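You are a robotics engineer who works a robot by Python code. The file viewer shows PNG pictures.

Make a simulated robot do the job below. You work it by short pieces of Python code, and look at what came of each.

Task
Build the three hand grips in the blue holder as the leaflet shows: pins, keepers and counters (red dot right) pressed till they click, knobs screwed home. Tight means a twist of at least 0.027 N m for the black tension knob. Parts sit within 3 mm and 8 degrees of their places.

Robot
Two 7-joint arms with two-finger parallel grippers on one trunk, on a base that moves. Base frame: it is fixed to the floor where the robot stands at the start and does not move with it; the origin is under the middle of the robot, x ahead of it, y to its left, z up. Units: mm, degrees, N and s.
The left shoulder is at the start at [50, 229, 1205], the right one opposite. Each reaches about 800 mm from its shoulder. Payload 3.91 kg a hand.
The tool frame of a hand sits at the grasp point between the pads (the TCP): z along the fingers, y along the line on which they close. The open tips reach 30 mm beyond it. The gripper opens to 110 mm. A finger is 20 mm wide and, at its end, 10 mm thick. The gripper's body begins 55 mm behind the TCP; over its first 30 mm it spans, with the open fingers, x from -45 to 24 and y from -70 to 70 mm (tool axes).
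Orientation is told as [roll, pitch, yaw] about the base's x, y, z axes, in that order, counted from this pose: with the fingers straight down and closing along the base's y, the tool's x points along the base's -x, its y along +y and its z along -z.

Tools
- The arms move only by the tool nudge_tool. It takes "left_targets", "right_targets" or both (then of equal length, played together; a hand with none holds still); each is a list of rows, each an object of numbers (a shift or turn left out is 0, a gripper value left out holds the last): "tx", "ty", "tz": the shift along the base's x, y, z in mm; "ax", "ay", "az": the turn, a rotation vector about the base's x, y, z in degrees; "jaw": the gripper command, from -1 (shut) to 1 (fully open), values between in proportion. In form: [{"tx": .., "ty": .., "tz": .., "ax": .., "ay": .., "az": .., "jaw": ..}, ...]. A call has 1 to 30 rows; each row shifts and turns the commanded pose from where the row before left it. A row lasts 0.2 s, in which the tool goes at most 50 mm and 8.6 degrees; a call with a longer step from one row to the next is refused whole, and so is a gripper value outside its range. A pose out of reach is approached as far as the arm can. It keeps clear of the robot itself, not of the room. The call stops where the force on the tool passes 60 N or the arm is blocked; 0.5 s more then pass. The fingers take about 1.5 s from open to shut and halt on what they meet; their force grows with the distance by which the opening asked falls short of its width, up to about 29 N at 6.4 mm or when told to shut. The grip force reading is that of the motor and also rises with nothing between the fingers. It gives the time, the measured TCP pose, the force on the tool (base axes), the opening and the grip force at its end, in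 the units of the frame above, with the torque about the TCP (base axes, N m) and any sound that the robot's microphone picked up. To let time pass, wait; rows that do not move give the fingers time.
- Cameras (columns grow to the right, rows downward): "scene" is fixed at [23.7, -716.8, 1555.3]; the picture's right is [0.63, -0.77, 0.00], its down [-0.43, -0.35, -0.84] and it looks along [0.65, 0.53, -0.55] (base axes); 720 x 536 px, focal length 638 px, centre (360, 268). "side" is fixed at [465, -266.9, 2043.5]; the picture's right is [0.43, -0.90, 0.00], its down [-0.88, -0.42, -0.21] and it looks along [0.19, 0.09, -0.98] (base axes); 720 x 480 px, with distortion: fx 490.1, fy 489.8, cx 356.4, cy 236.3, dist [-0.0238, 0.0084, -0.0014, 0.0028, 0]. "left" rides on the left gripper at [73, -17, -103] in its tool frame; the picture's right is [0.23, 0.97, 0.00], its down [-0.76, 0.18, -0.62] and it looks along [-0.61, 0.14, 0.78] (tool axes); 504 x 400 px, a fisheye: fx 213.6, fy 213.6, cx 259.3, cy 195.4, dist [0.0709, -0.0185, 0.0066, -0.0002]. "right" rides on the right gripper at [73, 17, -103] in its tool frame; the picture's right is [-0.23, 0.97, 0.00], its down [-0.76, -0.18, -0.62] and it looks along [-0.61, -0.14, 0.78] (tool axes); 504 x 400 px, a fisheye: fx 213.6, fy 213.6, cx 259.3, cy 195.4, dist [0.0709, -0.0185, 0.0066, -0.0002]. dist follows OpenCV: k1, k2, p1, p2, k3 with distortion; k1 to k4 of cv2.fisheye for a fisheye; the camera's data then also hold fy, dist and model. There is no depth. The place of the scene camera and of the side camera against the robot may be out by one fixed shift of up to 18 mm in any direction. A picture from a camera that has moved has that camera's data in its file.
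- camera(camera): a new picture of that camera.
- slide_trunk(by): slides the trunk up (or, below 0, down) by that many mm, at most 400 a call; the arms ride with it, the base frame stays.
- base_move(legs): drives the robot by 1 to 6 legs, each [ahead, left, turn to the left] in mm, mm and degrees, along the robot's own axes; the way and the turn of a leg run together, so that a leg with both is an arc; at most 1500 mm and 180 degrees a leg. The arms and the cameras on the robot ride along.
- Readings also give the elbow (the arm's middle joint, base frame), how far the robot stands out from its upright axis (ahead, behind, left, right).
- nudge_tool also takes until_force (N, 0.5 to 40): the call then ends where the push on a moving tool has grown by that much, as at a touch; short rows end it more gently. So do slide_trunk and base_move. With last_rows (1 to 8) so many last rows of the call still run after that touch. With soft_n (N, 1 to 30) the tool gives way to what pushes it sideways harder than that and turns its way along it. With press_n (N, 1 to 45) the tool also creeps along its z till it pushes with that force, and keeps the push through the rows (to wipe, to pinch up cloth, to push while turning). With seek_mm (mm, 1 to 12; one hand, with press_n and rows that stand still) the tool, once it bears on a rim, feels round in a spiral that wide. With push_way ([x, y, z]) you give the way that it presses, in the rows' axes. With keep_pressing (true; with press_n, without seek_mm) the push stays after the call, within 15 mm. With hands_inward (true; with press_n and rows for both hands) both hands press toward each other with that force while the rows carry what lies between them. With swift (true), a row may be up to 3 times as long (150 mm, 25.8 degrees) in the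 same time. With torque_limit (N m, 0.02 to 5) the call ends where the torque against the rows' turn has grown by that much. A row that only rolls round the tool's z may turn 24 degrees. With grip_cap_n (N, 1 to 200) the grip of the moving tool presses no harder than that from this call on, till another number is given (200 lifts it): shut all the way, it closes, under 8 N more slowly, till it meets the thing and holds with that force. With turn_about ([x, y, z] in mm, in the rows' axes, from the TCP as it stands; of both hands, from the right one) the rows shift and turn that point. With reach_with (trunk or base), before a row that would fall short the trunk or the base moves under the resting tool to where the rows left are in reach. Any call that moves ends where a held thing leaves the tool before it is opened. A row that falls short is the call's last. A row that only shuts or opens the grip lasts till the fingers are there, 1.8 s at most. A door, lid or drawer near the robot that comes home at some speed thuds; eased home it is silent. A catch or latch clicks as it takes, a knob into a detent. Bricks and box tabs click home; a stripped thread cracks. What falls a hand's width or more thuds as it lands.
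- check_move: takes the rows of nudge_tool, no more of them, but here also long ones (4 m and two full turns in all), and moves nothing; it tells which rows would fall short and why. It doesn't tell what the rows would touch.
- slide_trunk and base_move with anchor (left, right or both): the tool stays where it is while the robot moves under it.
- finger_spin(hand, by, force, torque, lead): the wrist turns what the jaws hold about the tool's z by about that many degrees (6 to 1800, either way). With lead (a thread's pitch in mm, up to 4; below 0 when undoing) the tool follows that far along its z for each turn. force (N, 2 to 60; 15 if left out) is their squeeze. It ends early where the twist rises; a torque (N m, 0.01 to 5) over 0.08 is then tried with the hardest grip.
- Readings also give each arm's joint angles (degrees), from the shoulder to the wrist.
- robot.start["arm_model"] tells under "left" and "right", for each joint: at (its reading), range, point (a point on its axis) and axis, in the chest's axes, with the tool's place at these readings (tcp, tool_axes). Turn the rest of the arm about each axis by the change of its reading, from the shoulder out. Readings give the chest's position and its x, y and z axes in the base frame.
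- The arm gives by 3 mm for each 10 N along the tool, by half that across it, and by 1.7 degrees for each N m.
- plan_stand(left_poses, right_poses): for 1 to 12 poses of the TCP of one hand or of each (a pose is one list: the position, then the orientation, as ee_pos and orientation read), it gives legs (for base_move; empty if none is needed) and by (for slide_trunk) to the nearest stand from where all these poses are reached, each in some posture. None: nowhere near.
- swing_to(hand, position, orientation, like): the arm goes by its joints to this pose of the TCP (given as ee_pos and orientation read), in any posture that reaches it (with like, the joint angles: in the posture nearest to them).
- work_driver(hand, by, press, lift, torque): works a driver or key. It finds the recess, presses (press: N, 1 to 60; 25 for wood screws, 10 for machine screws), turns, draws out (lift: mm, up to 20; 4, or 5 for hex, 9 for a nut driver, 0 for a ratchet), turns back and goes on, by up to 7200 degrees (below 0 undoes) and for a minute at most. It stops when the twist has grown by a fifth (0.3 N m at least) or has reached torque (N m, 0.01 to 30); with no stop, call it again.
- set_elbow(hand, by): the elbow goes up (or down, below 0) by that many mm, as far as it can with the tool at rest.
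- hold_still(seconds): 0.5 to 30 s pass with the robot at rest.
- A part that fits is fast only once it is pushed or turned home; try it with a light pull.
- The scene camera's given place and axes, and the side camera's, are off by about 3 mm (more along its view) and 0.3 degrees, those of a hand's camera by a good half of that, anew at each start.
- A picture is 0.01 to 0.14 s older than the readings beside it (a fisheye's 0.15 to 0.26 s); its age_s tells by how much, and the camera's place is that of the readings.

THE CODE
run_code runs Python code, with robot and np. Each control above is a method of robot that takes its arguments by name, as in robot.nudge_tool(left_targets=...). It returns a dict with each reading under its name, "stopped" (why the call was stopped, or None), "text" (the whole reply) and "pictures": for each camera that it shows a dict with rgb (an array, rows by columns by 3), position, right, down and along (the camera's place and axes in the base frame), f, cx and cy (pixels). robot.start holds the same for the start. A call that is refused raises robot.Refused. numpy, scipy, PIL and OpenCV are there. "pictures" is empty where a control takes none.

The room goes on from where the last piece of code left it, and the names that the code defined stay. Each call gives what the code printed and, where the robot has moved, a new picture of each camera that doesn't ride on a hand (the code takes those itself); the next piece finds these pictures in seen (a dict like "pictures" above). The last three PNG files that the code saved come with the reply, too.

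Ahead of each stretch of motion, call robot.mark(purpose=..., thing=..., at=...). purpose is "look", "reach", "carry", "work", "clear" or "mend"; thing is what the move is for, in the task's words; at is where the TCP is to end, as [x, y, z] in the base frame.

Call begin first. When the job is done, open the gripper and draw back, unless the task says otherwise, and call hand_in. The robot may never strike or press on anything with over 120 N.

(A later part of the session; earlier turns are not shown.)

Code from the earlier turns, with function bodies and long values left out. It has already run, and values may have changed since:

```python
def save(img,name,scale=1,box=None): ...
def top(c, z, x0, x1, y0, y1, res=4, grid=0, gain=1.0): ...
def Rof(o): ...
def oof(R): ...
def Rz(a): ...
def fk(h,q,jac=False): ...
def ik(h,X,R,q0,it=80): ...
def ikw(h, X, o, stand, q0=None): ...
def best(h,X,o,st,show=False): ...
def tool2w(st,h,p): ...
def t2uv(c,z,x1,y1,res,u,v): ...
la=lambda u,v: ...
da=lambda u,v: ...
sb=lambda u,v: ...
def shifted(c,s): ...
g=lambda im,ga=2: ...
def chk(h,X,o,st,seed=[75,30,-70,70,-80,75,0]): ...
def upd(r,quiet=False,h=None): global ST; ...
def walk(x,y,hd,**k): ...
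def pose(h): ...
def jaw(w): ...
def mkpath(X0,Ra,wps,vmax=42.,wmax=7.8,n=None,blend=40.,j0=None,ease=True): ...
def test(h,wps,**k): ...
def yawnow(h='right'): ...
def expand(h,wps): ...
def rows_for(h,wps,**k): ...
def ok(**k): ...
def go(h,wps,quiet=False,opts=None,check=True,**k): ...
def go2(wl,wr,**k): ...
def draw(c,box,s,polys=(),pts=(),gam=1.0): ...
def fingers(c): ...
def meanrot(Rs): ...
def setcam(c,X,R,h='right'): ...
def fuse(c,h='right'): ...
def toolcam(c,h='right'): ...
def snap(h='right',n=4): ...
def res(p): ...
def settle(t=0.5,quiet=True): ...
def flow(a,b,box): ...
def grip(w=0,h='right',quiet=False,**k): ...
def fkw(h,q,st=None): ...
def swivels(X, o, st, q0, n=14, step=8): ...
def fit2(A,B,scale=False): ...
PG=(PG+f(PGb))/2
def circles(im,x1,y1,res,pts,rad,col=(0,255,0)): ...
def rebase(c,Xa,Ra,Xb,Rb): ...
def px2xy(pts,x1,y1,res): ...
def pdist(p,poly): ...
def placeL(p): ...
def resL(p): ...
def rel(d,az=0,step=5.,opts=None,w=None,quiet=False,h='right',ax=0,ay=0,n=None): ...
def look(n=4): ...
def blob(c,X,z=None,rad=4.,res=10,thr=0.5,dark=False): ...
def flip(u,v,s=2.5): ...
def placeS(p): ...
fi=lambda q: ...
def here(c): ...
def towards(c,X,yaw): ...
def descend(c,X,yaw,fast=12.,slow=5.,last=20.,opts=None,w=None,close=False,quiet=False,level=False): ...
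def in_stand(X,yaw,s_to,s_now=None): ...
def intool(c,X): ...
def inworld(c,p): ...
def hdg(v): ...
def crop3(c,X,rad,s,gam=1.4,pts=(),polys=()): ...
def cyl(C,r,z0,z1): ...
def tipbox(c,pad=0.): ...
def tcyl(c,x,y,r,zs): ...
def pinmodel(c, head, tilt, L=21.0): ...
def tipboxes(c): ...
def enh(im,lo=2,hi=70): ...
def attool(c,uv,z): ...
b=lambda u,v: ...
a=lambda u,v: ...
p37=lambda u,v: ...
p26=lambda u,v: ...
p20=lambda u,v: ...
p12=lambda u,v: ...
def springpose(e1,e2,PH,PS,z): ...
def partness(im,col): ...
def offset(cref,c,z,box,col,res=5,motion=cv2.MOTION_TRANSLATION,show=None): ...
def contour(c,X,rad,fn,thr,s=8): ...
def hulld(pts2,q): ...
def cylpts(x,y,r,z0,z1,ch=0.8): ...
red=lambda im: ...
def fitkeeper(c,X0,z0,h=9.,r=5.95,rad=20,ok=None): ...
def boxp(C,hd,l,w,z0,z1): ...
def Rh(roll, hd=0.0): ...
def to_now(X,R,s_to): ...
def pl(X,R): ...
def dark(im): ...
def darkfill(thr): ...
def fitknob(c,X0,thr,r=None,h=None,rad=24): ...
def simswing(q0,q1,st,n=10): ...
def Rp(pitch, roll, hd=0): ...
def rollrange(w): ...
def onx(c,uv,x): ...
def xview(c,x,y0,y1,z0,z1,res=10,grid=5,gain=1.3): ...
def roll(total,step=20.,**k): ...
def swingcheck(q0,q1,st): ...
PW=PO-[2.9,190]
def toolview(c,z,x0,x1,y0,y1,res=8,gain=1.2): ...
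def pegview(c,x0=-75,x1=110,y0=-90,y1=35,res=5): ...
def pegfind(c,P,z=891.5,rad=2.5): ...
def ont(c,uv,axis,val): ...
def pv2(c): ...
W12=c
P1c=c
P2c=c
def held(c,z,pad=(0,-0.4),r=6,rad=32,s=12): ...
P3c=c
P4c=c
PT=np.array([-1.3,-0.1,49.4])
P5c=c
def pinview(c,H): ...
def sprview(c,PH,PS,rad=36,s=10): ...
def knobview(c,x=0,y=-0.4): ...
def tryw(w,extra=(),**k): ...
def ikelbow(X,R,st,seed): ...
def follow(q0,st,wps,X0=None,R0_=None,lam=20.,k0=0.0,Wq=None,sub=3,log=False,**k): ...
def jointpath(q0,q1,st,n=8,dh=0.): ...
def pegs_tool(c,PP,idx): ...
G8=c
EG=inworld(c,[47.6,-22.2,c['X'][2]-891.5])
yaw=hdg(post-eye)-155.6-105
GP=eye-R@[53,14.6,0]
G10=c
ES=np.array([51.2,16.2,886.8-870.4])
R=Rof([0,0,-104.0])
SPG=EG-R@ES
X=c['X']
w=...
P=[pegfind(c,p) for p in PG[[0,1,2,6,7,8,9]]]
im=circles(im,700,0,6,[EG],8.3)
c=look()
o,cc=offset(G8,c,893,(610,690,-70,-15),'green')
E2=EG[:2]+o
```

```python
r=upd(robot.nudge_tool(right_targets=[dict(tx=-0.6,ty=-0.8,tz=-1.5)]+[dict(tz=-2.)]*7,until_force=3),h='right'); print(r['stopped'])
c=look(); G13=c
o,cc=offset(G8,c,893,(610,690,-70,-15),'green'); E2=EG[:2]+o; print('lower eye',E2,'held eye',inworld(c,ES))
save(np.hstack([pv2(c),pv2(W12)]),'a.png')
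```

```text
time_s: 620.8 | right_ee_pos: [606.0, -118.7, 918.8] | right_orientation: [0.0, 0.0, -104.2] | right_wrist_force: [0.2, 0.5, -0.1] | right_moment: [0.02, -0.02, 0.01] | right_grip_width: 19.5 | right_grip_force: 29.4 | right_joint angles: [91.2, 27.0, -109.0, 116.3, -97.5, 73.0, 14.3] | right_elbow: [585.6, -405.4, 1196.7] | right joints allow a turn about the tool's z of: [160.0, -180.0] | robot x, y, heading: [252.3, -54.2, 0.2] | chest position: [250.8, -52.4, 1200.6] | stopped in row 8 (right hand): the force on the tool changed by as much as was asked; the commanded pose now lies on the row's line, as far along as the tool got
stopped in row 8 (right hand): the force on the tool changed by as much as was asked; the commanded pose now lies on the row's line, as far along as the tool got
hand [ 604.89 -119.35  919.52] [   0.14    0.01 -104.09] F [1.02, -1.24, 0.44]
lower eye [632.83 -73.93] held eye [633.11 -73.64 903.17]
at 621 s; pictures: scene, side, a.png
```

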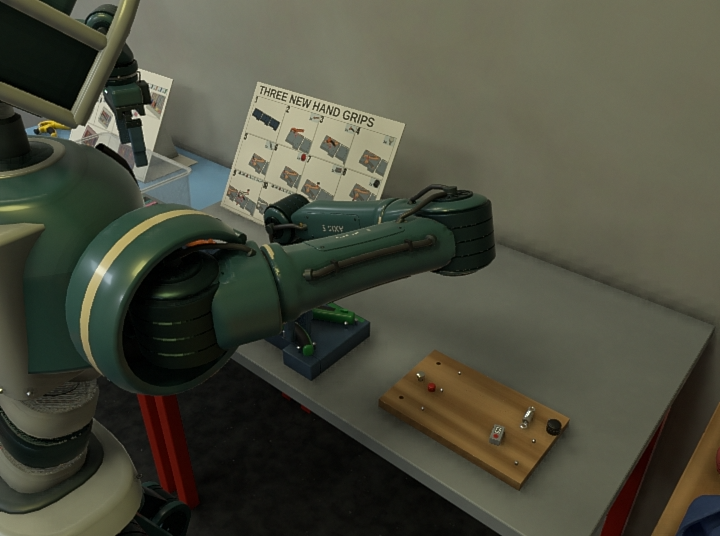

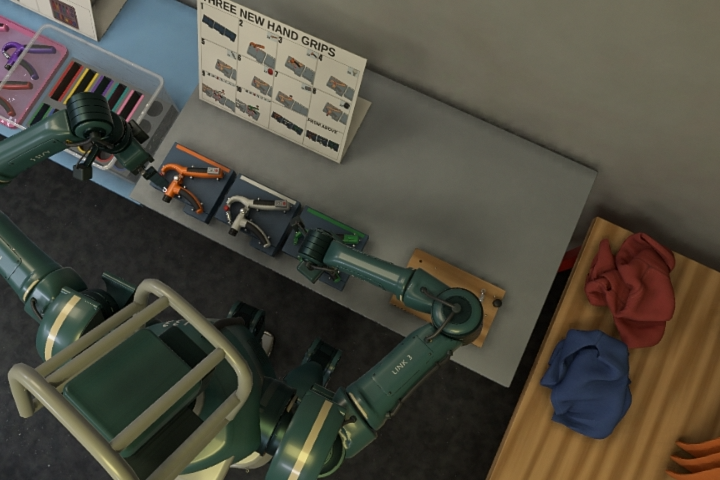

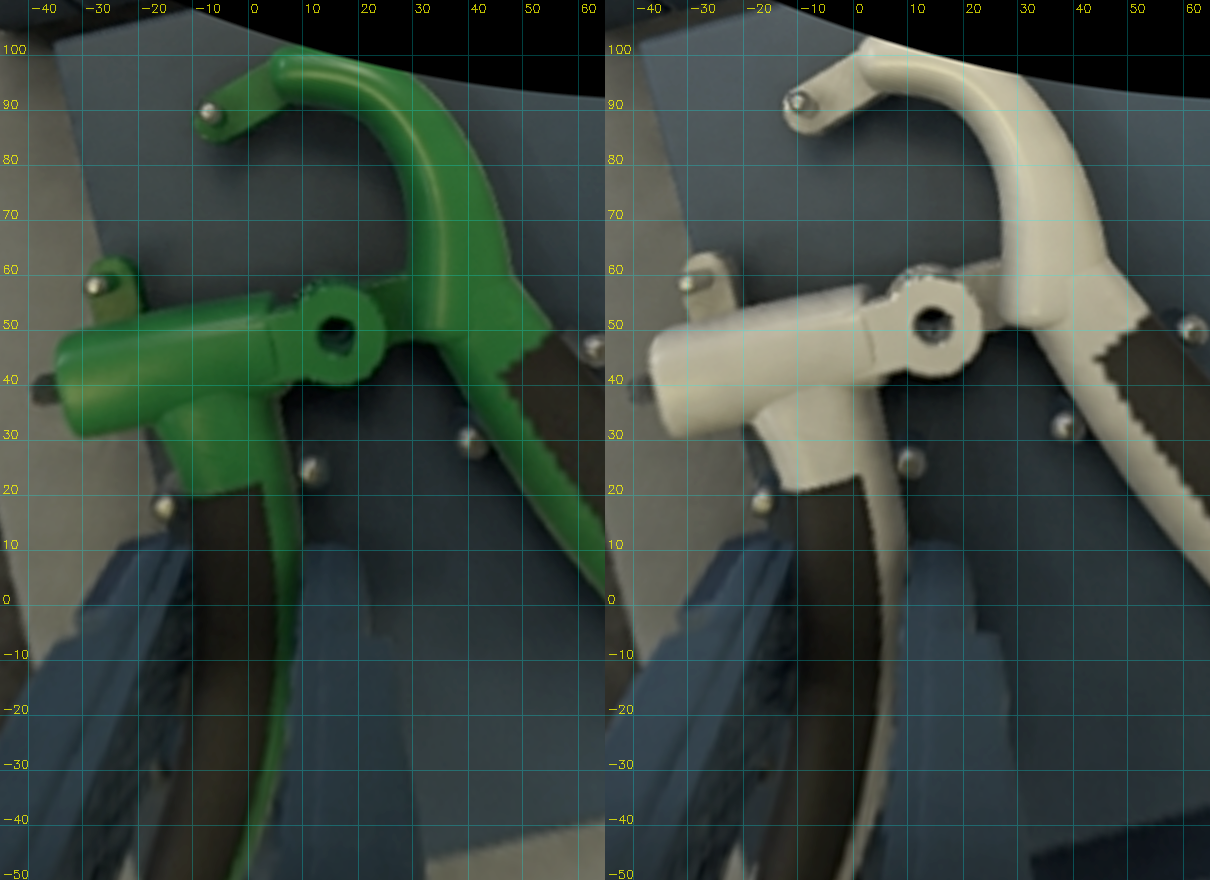

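```python
robot.mark(purpose='clear',thing='green short handle',at=[605.,-119.,960.])
r=grip(29)
c=look(); G14=c
im=top(c,902.4,610,655,-100,-50,res=16,grid=5,gain=1.5); im2=top(W12,902.4,613,658,90,140,res=16,grid=5,gain=1.2)
save(np.hstack([im,im2])[:, :1600],'a.png',0.9)
save(np.hstack([pv2(c),pv2(G13)]),'b.png')
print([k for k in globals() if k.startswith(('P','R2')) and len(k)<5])
print(PT)
```

```text
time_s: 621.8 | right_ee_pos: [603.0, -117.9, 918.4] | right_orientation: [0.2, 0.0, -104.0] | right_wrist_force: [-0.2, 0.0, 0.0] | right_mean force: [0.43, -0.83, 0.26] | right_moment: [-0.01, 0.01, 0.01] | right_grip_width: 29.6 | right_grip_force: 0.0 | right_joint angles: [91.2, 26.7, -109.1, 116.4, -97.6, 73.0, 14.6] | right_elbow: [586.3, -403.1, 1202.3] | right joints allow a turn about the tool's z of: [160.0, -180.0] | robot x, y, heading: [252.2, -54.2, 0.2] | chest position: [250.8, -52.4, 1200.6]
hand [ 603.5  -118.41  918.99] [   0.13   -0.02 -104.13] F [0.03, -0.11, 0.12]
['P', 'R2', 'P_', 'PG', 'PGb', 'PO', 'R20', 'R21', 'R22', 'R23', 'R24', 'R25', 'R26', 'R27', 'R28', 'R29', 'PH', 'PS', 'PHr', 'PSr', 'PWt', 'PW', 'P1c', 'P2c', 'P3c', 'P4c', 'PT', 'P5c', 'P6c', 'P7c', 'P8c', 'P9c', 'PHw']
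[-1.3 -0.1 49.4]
at 622 s; pictures: scene, side, a.png, b.png
```

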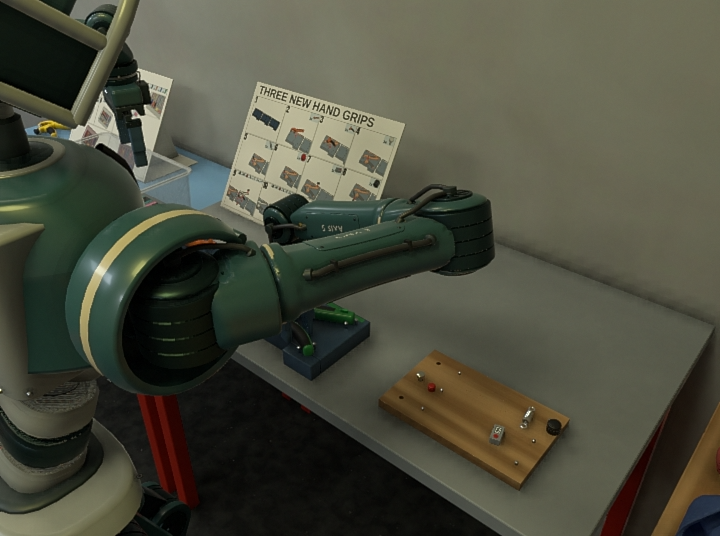

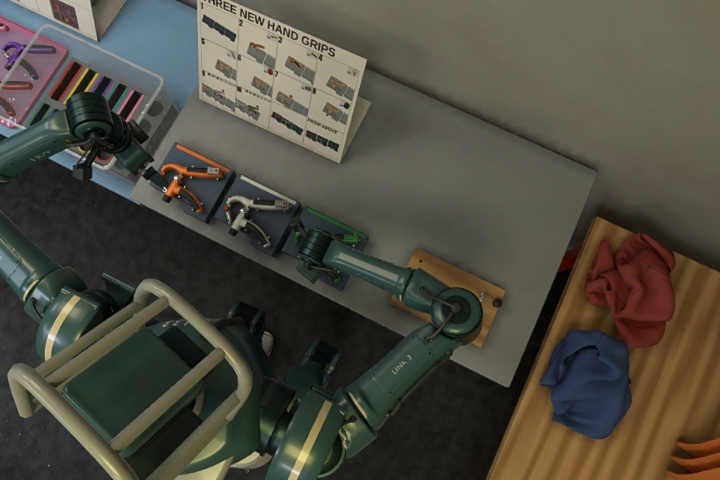

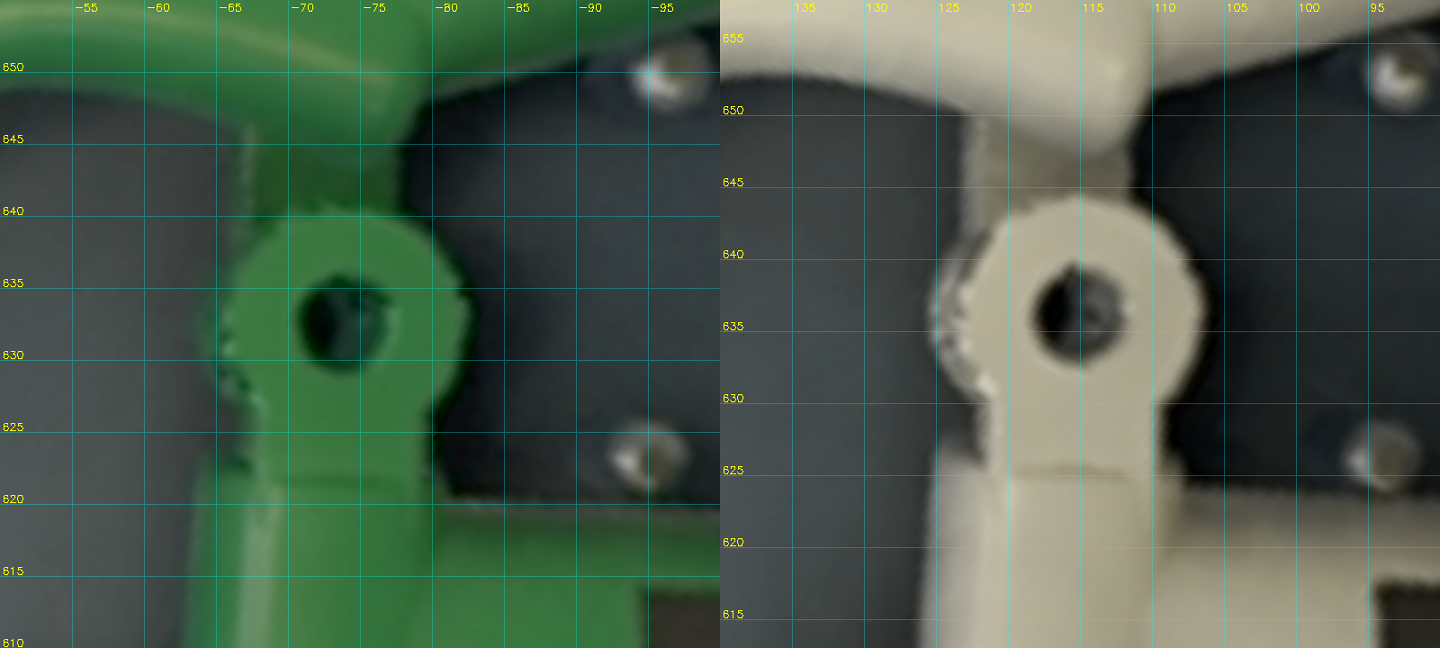

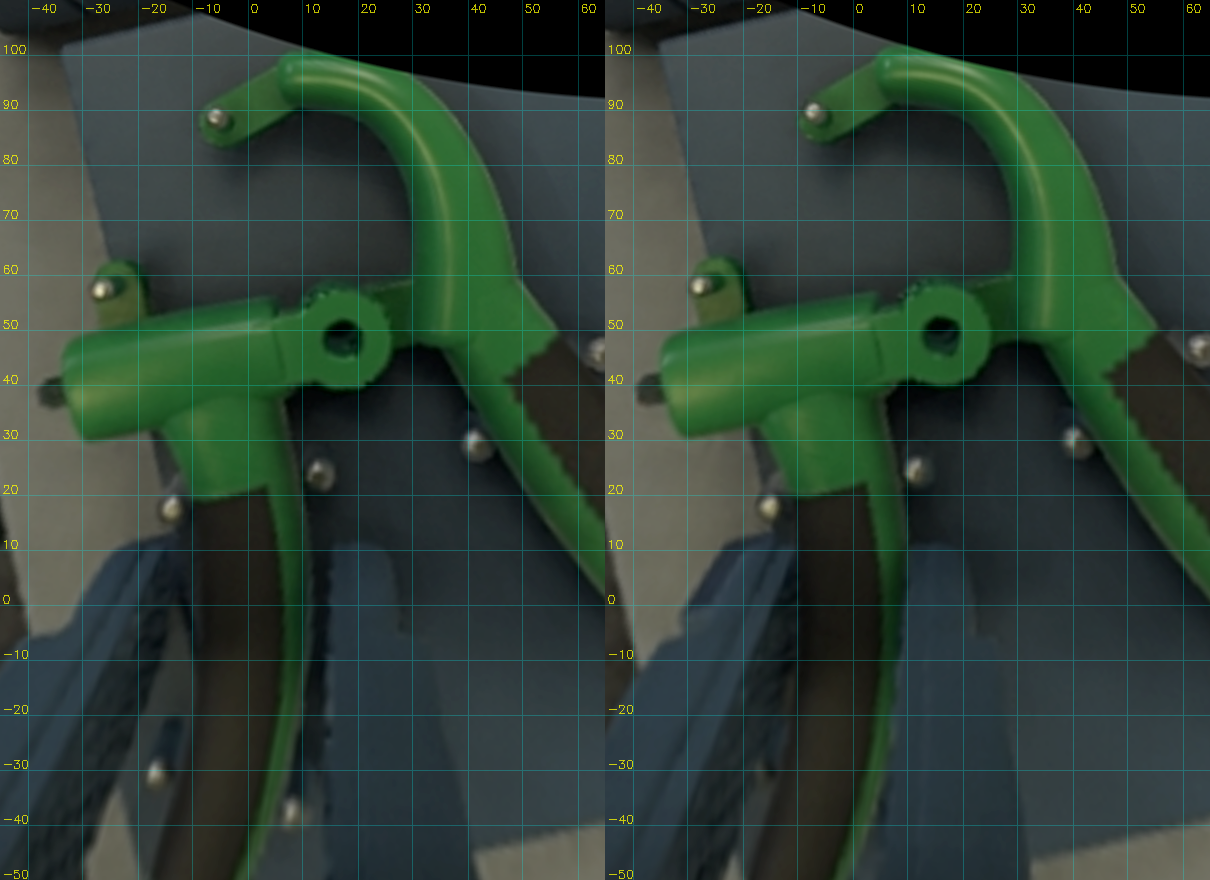

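```python
HG=np.array([632.4,-73.9,902.4])
for n in ['P1c','P2c','P3c','P4c','P5c','P6c','P7c','P8c','P9c']: print(n,globals()[n]['X'],oof(globals()[n]['R']),globals()[n]['w'])
X=c['X']
robot.mark(purpose='reach',thing='pin',at=[666.,-324.5,902.5])
w=[([X[0],X[1],962],[0,0,-104]),([657,-295,960],[0,0,-92],21),([666,-324,928],[0,0,-90],21)]
r=go('right',w,vmax=34,blend=25)
c=look(); G15=c
save(np.hstack([toolview(c,c['X'][2]-872,-35,35,-30,30,10),toolview(P1c,P1c['X'][2]-872,-35,35,-30,30,10)]),'a.png')
```

```text
P1c [ 614.25 -328.06  938.14] [  0.04  -0.07 -90.3 ] 22.5
P2c [ 618.01 -322.72  898.47] [  0.02  -0.11 -89.86] 21.2
P3c [ 616.72 -322.86  902.92] [  0.11  -0.13 -89.34] 10.9
P4c [635.78 113.26 963.69] [ -0.13   0.28 -90.4 ] 10.8
P5c [636.76 116.94 956.97] [ -0.18   0.25 -90.44] 10.8
P6c [635.96 118.   951.16] [ -0.12   0.25 -90.43] 10.8
P7c [637.1  116.03 945.99] [ -0.21   0.3  -90.4 ] 11.2
P8c [636.87 116.64 944.37] [ -0.32   0.13 -90.47] 11.3
P9c [634.96 116.02 933.56] [  0.86   0.59 -90.33] 11.3
time_s: 624.7 | right_ee_pos: [666.4, -325.4, 929.7] | right_orientation: [0.0, -0.2, -89.8] | right_wrist_force: [0.2, -0.5, -0.5] | right_moment: [0.0, -0.03, -0.02] | right_grip_width: 21.5 | right_grip_force: 0.1 | right_joint angles: [93.6, 59.4, -110.0, 111.2, -94.5, 73.7, -38.1] | right_elbow: [473.1, -538.1, 1204.3] | right joints allow a turn about the tool's z of: [210.0, -130.0] | robot x, y, heading: [252.3, -54.2, 0.2] | chest position: [250.0, -51.9, 1201.3]
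hand [ 666.72 -325.07  930.23] [  0.02  -0.21 -89.83] F [0.25, -0.17, 0.59]
at 625 s; pictures: scene, side, a.png
```

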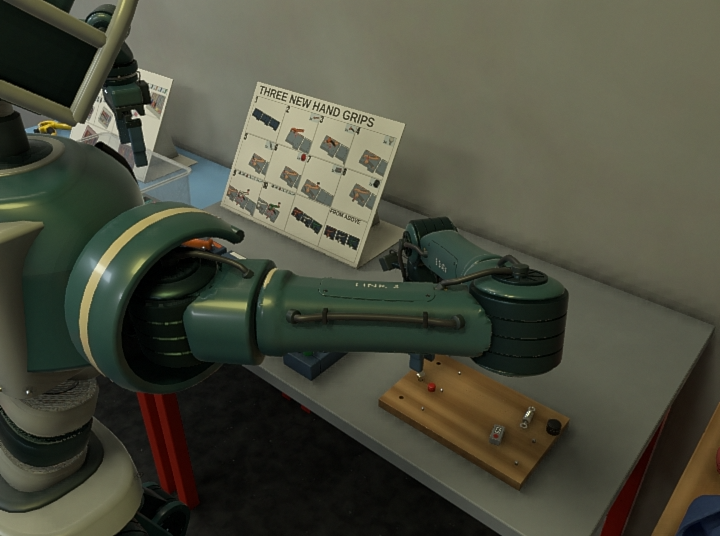

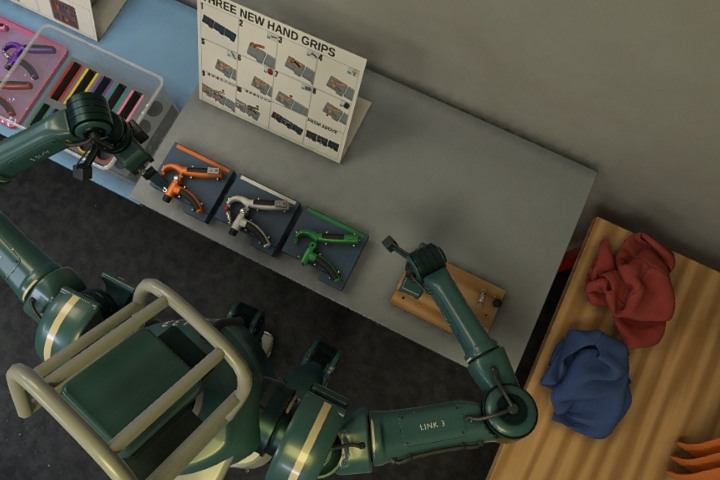

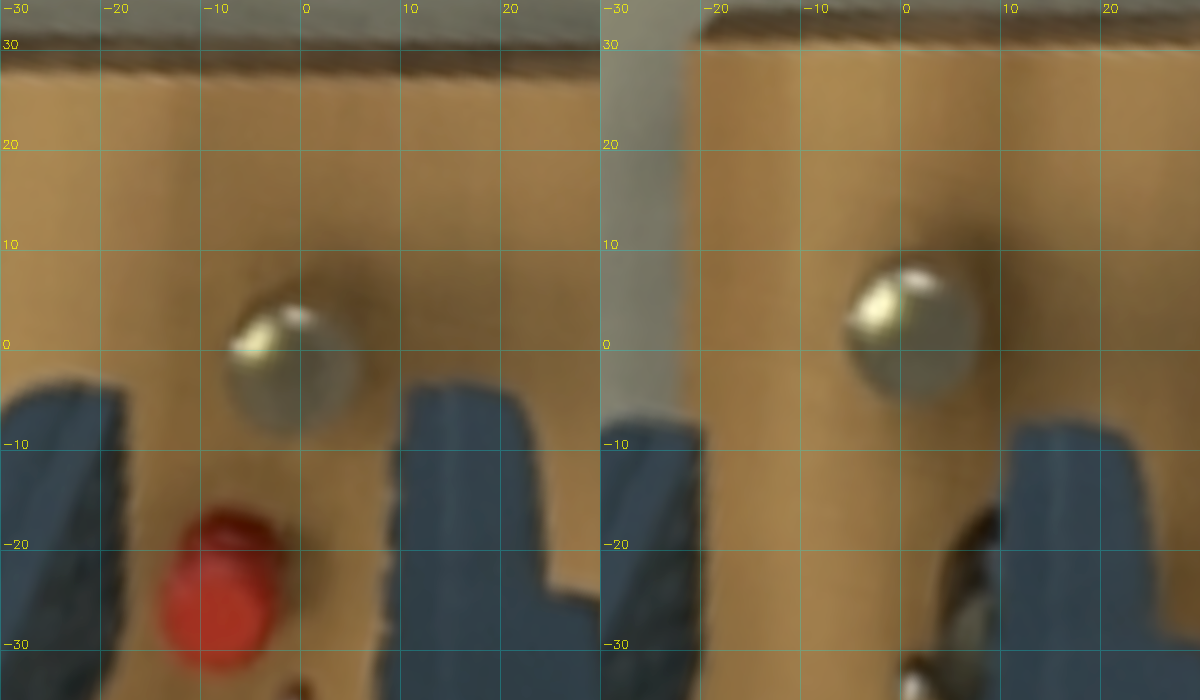

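```python
Pn=inworld(c,[0.3,0.1,c['X'][2]-876.5]); Pn[2]=902.3; print(Pn)
r=descend(c,Pn,-90,fast=9,slow=5,last=10)
c=look(); G16=c
save(np.hstack([toolview(c,c['X'][2]-876.5,-25,25,-25,25,10),toolview(P2c,P2c['X'][2]-876.5,-25,25,-25,25,10),toolview(P3c,P3c['X'][2]-876.5,-25,25,-25,25,10)]),'a.png')
```

```text
[ 666.84 -324.96  902.3 ]
time_s: 626.5 | right_ee_pos: [667.8, -324.5, 901.5] | right_orientation: [0.0, -0.2, -89.9] | right_wrist_force: [0.6, 0.4, -1.5] | right_moment: [0.04, -0.01, -0.02] | right_grip_width: 21.5 | right_grip_force: 0.1 | right_joint angles: [90.1, 58.0, -111.0, 109.4, -97.3, 70.5, -37.5] | right_elbow: [479.2, -532.3, 1194.2] | right joints allow a turn about the tool's z of: [210.0, -130.0] | robot x, y, heading: [252.3, -54.2, 0.2] | chest position: [249.9, -51.9, 1201.3]
hand [ 667.44 -324.71  901.48] [ -0.02  -0.2  -89.84] F [0.0, 0.01, 0.09]
at 627 s; pictures: scene, side, a.png
```

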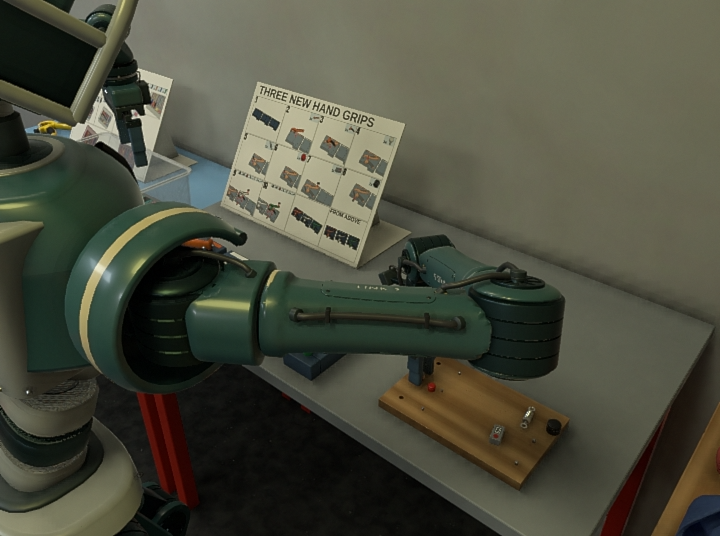

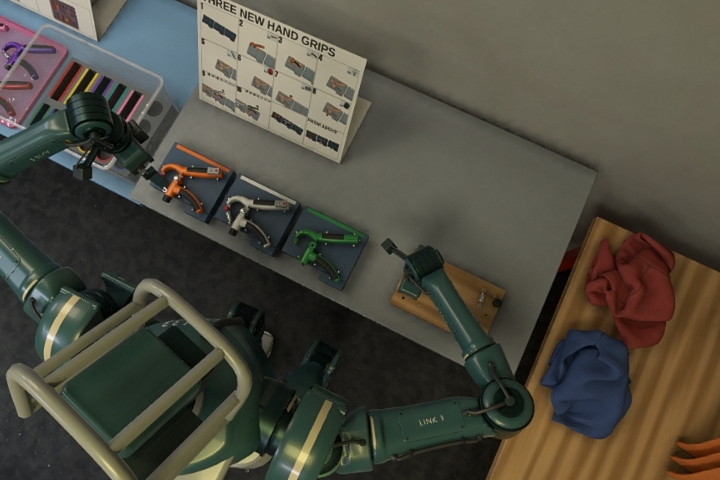

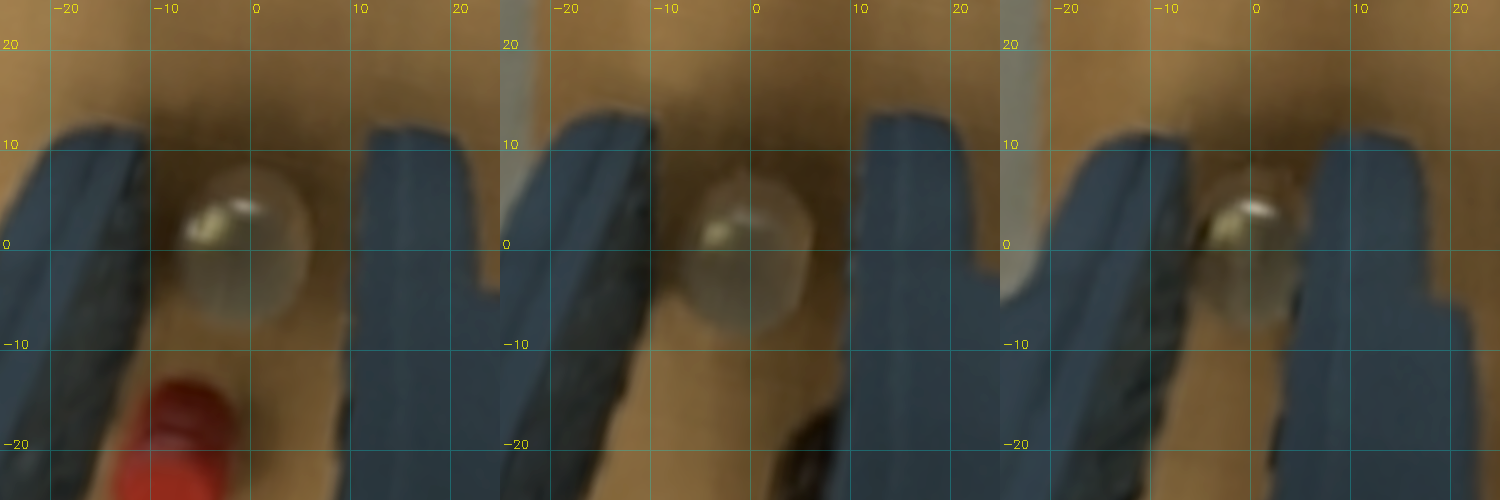

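```python
r=upd(robot.nudge_tool(right_targets=[dict(tx=-0.5,tz=0.5),dict(jaw=-1.)]),h='right')
c=snap(); G17=c; print(c['X'])
robot.mark(purpose='carry',thing='pin',at=[632.4,-73.,933.])
r=upd(robot.nudge_tool(right_targets=[dict(tz=3.),dict(tz=5.),dict(tz=6.),dict(tz=8.),dict(tz=10.)]),h='right')
c=snap(); G18=c
save(np.hstack([held(G17,26),held(c,26)]),'a.png')
im,o_=crop3(c,inworld(c,[0,0,45]),22,16,gam=1.3,polys=tcyl(c,PT[0],PT[1],3,[PT[2]]))
im2,o_=crop3(P4c,inworld(P4c,[0,0,45]),22,16,gam=1.3,polys=tcyl(P4c,PT[0],PT[1],3,[PT[2]]))
save(np.hstack([im,im2]),'b.png')
```

```text
time_s: 627.6 | right_ee_pos: [667.7, -324.6, 901.3] | right_orientation: [0.0, -0.2, -89.9] | right_wrist_force: [0.0, -0.8, 0.0] | right_moment: [0.0, 0.01, 0.02] | right_grip_width: 11.4 | right_grip_force: 29.1 | right_joint angles: [90.1, 58.1, -111.0, 109.4, -97.3, 70.4, -37.5] | right_elbow: [479.2, -532.3, 1194.2] | right joints allow a turn about the tool's z of: [210.0, -130.0] | robot x, y, heading: [252.3, -54.2, 0.2] | chest position: [250.0, -51.9, 1201.3]
[ 667.43 -324.76  901.48]
time_s: 629.1 | right_ee_pos: [666.4, -325.6, 933.2] | right_orientation: [0.0, -0.2, -89.9] | right_wrist_force: [-0.8, -0.6, -0.7] | right_moment: [0.03, -0.02, 0.0] | right_grip_width: 11.4 | right_grip_force: 28.8 | right_joint angles: [95.8, 59.7, -111.4, 111.8, -93.6, 73.8, -38.1] | right_elbow: [471.0, -541.3, 1206.7] | right joints allow a turn about the tool's z of: [210.0, -130.0] | robot x, y, heading: [252.3, -54.2, 0.2] | chest position: [251.7, -52.0, 1198.6]
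at 629 s; pictures: scene, side, a.png, b.png
```

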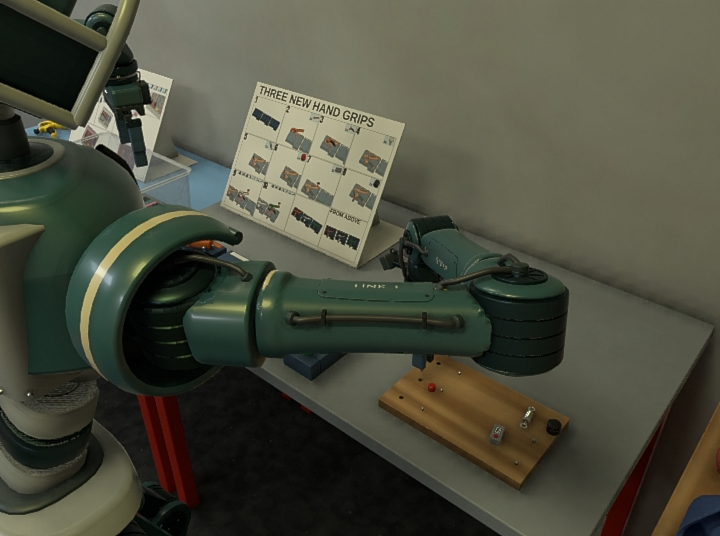

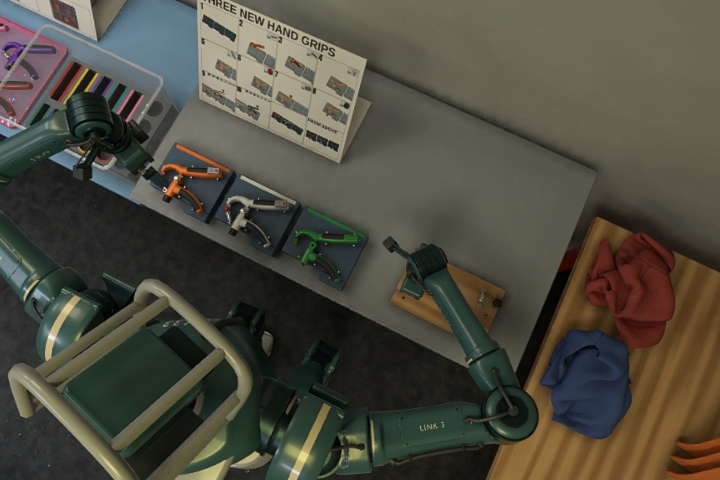

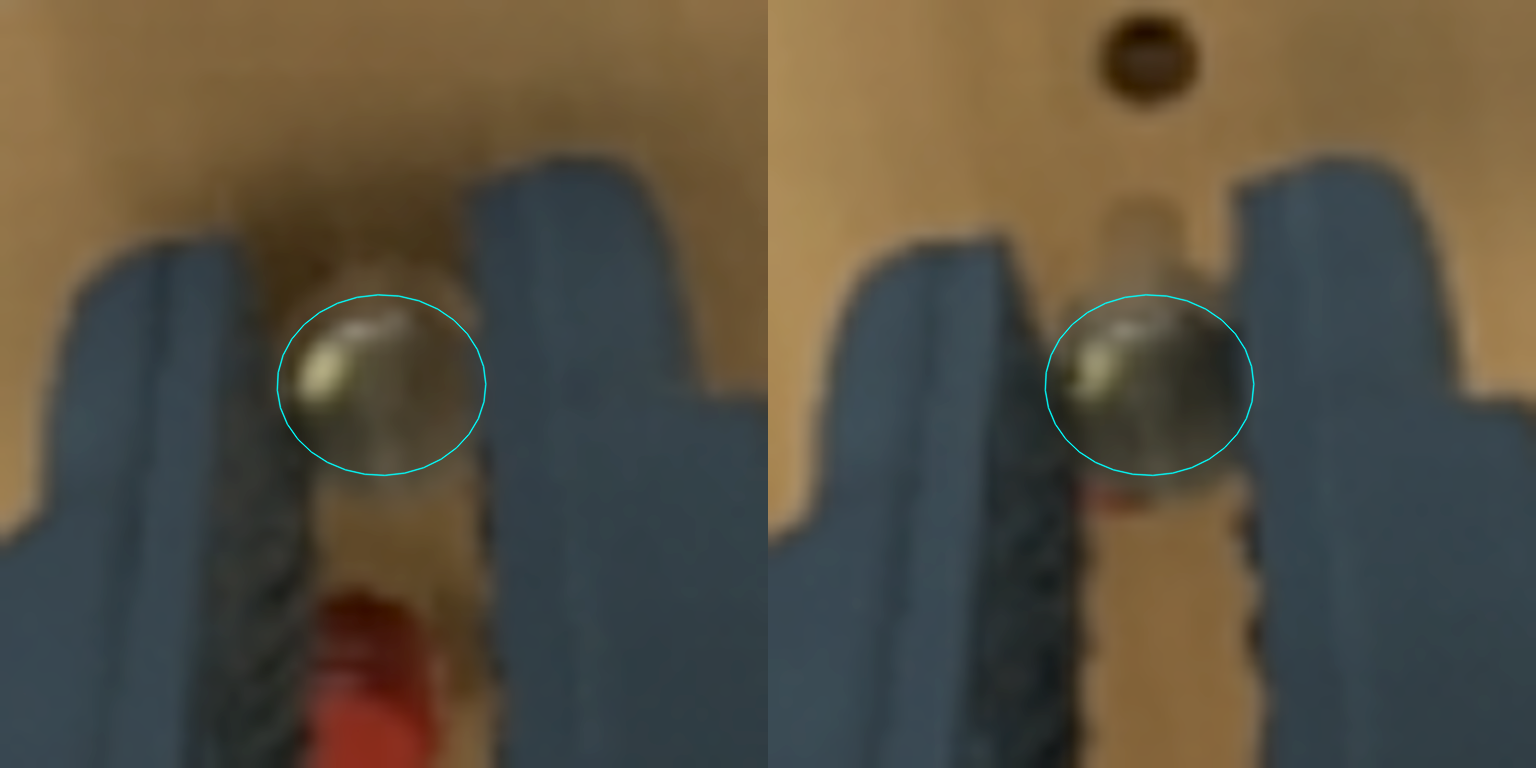

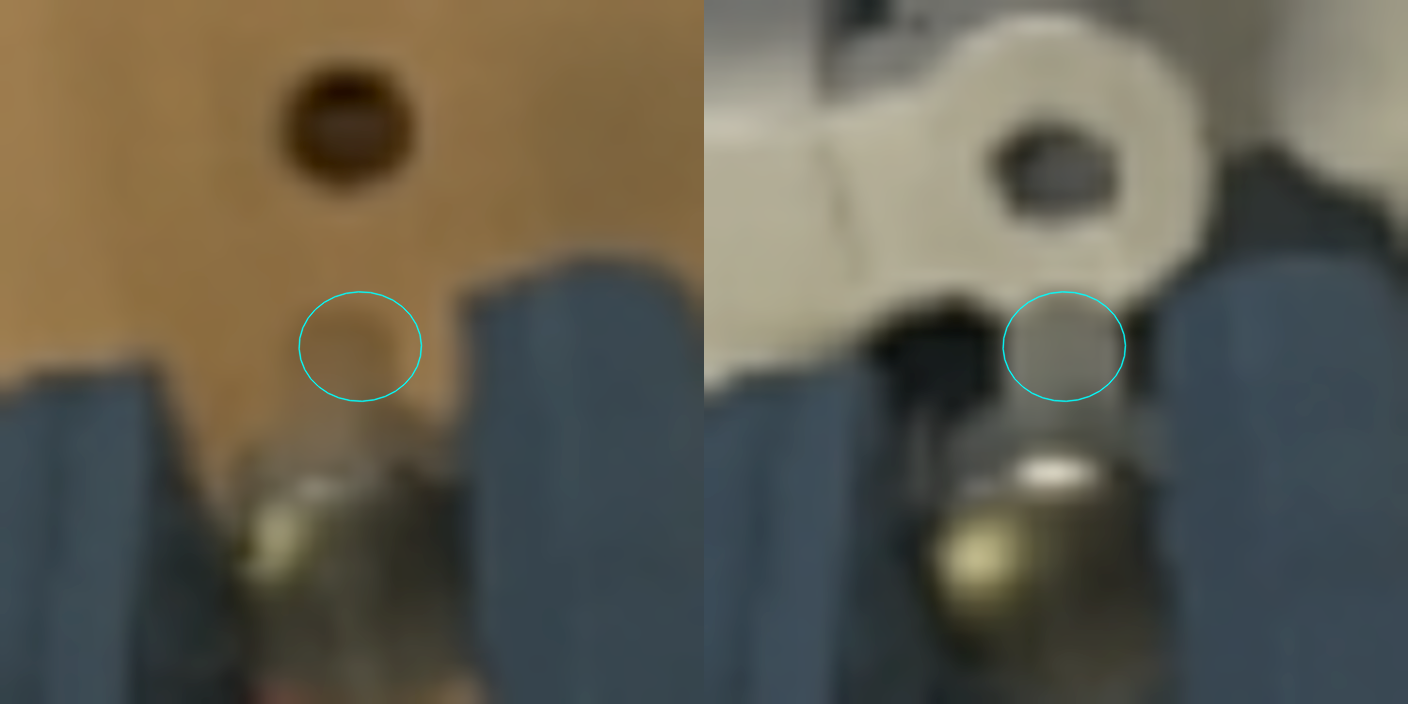

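```python
PT=np.array([-1.0,-0.75,48.0])
R=Rof([0,0,-90]); T=HG-R@PT; print(T)
X=c['X']
w=[([X[0]-4,X[1]+25,975],[0,0,-90]),([T[0]+4,T[1]-30,976],[0,0,-90]),([T[0],T[1],961],[0,0,-90])]
r=go('right',w,vmax=32,blend=25)
c=look(); G19=c
o,cc=offset(G14,c,900,(595,660,-85,-55),'green'); print(o,cc)
im,o_=pinview(c,HG); save(im,'a.png')
save(top(c,902.4,612,652,-95,-50,res=16,grid=5,gain=1.5),'b.png')
print('tip',inworld(c,PT))
```

```text
[633.15 -72.9  950.4 ]
time_s: 631.5 | right_ee_pos: [632.6, -71.6, 963.1] | right_orientation: [-0.2, 0.3, -90.0] | right_wrist_force: [0.5, 0.2, -0.4] | right_moment: [-0.02, -0.02, 0.01] | right_grip_width: 11.4 | right_grip_force: 28.7 | right_joint angles: [93.4, 18.8, -103.7, 106.7, -90.3, 76.8, -2.6] | right_elbow: [601.1, -363.9, 1220.3] | right joints allow a turn about the tool's z of: [170.0, -170.0] | robot x, y, heading: [252.3, -54.2, 0.2] | chest position: [251.8, -50.7, 1206.8]
hand [631.97 -72.15 963.08] [ -0.22   0.24 -89.9 ] F [0.21, 0.11, -0.31]
[0.1  4.11] 0.83
tip [631.04 -72.94 915.08]
at 632 s; pictures: scene, side, a.png, b.png
```

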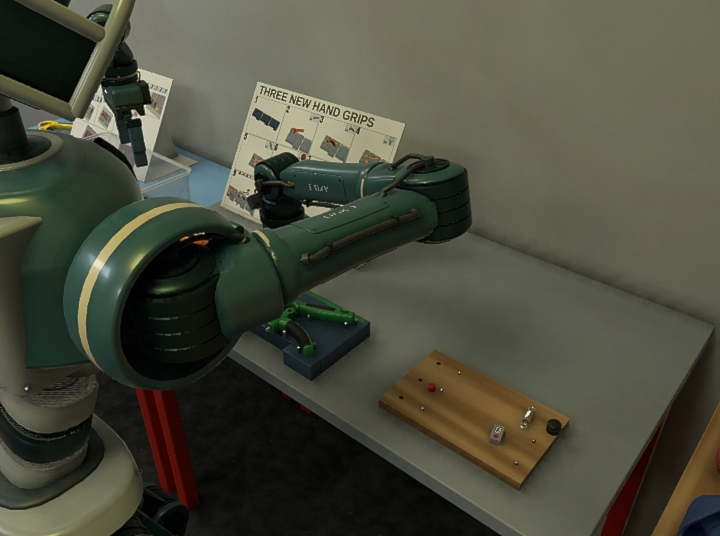

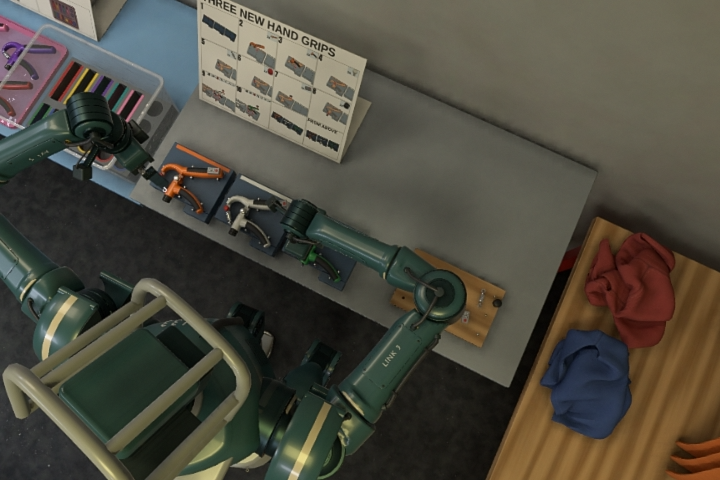

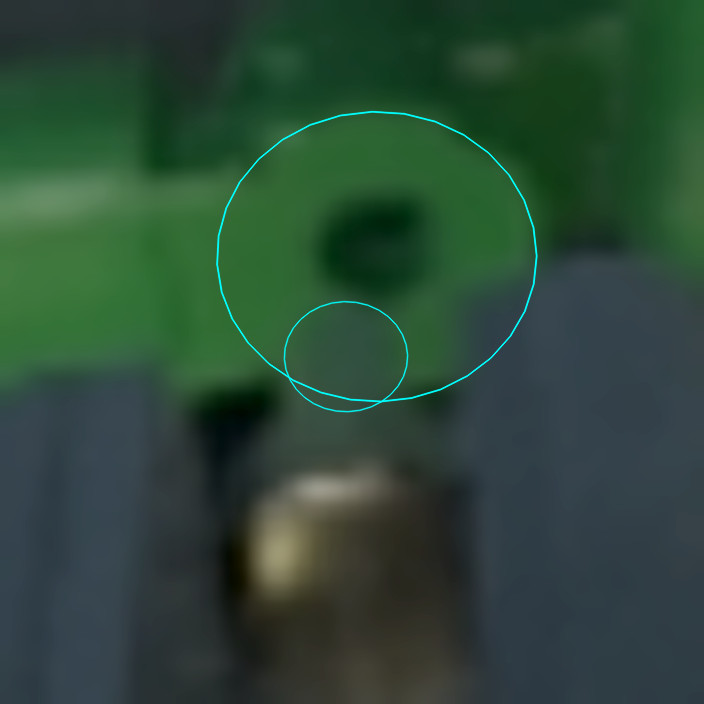

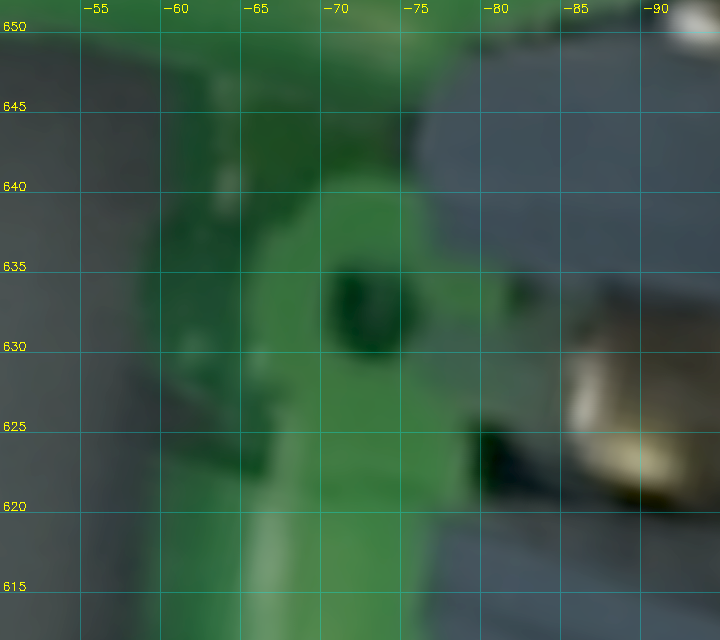

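```python
HG=np.array([632.7,-73.7,902.4])
r=upd(robot.nudge_tool(right_targets=[dict(tx=1.0,ty=-0.2,tz=-4.),dict(tz=-4.)],until_force=2.5),h='right')
c=look(); G20=c
im,o_=pinview(c,HG); 
PTs=PT.copy(); PT=np.array([-1.3,-0.1,49.4]); im2,_=pinview(P5c,np.array([635.8,115.5,902.4])); PT=PTs
save(np.hstack([im,im2]),'a.png')
print('tip',inworld(c,PT))
```

```text
time_s: 632.8 | right_ee_pos: [634.7, -73.2, 953.9] | right_orientation: [-0.2, 0.3, -90.0] | right_wrist_force: [-0.7, -0.4, 0.4] | right_moment: [0.02, 0.01, 0.01] | right_grip_width: 11.4 | right_grip_force: 29.2 | right_joint angles: [93.8, 18.6, -105.3, 106.3, -90.2, 75.2, -3.0] | right_elbow: [599.4, -360.5, 1219.9] | right joints allow a turn about the tool's z of: [170.0, -160.0] | robot x, y, heading: [252.3, -54.2, 0.2] | chest position: [250.6, -52.1, 1205.7]
hand [633.86 -73.4  954.14] [ -0.25   0.23 -89.94] F [0.12, -0.27, -0.14]
tip [632.9  -74.22 906.14]
at 633 s; pictures: scene, side, a.png
```

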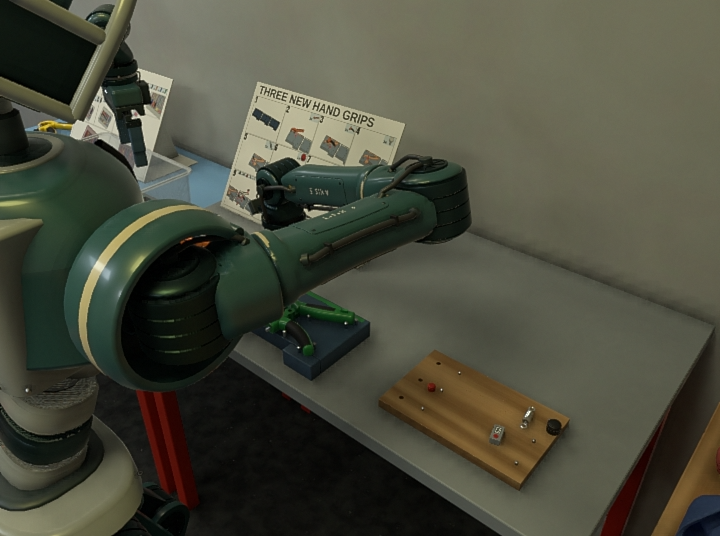

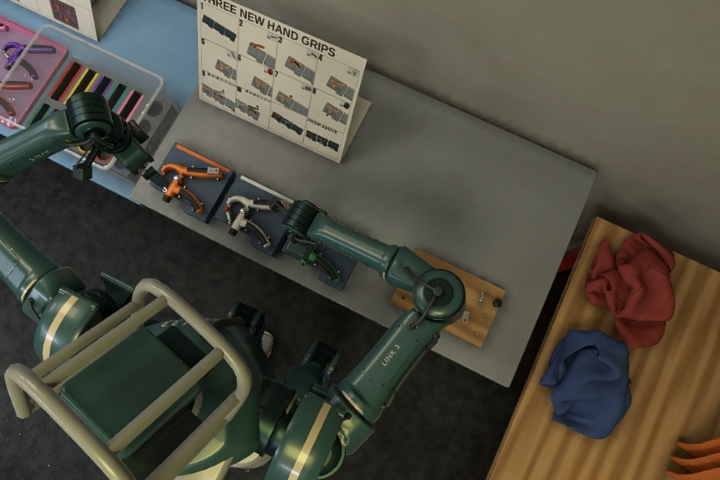

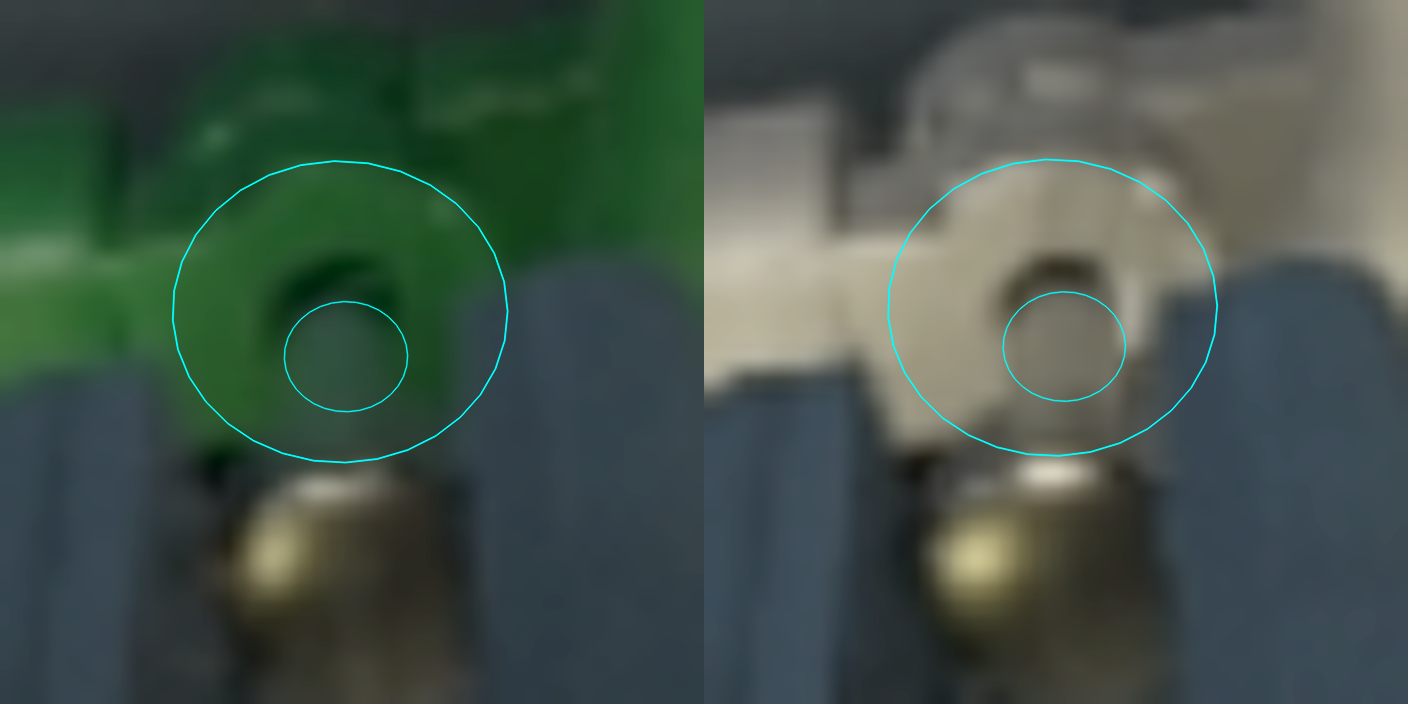

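```python
robot.mark(purpose='work',thing='pin',at=[633.3,-73.,932.])
r=upd(robot.nudge_tool(right_targets=[dict(tx=-0.5,ty=0.4,tz=-1.2)]+[dict(tz=-1.3)]*4+[dict(tz=-2.)]*7,until_force=2.5),h='right'); print(r['stopped'])
c=look(); G21=c
im,o_=pinview(c,HG); save(im,'a.png')
print('tip',inworld(c,PT))
```

```text
time_s: 635.0 | right_ee_pos: [633.7, -72.6, 951.1] | right_orientation: [-0.2, 0.3, -90.0] | right_wrist_force: [0.2, -0.1, 0.1] | right_moment: [-0.02, 0.0, 0.0] | right_grip_width: 11.4 | right_grip_force: 29.2 | right_joint angles: [93.3, 18.4, -105.6, 106.1, -90.7, 75.0, -2.9] | right_elbow: [602.4, -363.6, 1216.8] | right joints allow a turn about the tool's z of: [170.0, -170.0] | robot x, y, heading: [252.3, -54.2, 0.2] | chest position: [250.6, -52.1, 1205.7] | stopped in row 6 (right hand): the force on the tool changed by as much as was asked; the commanded pose now lies on the row's line, as far along as the tool got
stopped in row 6 (right hand): the force on the tool changed by as much as was asked; the commanded pose now lies on the row's line, as far along as the tool got
hand [633.91 -72.77 950.6 ] [ -0.21   0.21 -89.93] F [-0.16, -0.23, -0.02]
tip [632.98 -73.6  902.6 ]
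at 636 s; pictures: scene, side, a.png
```

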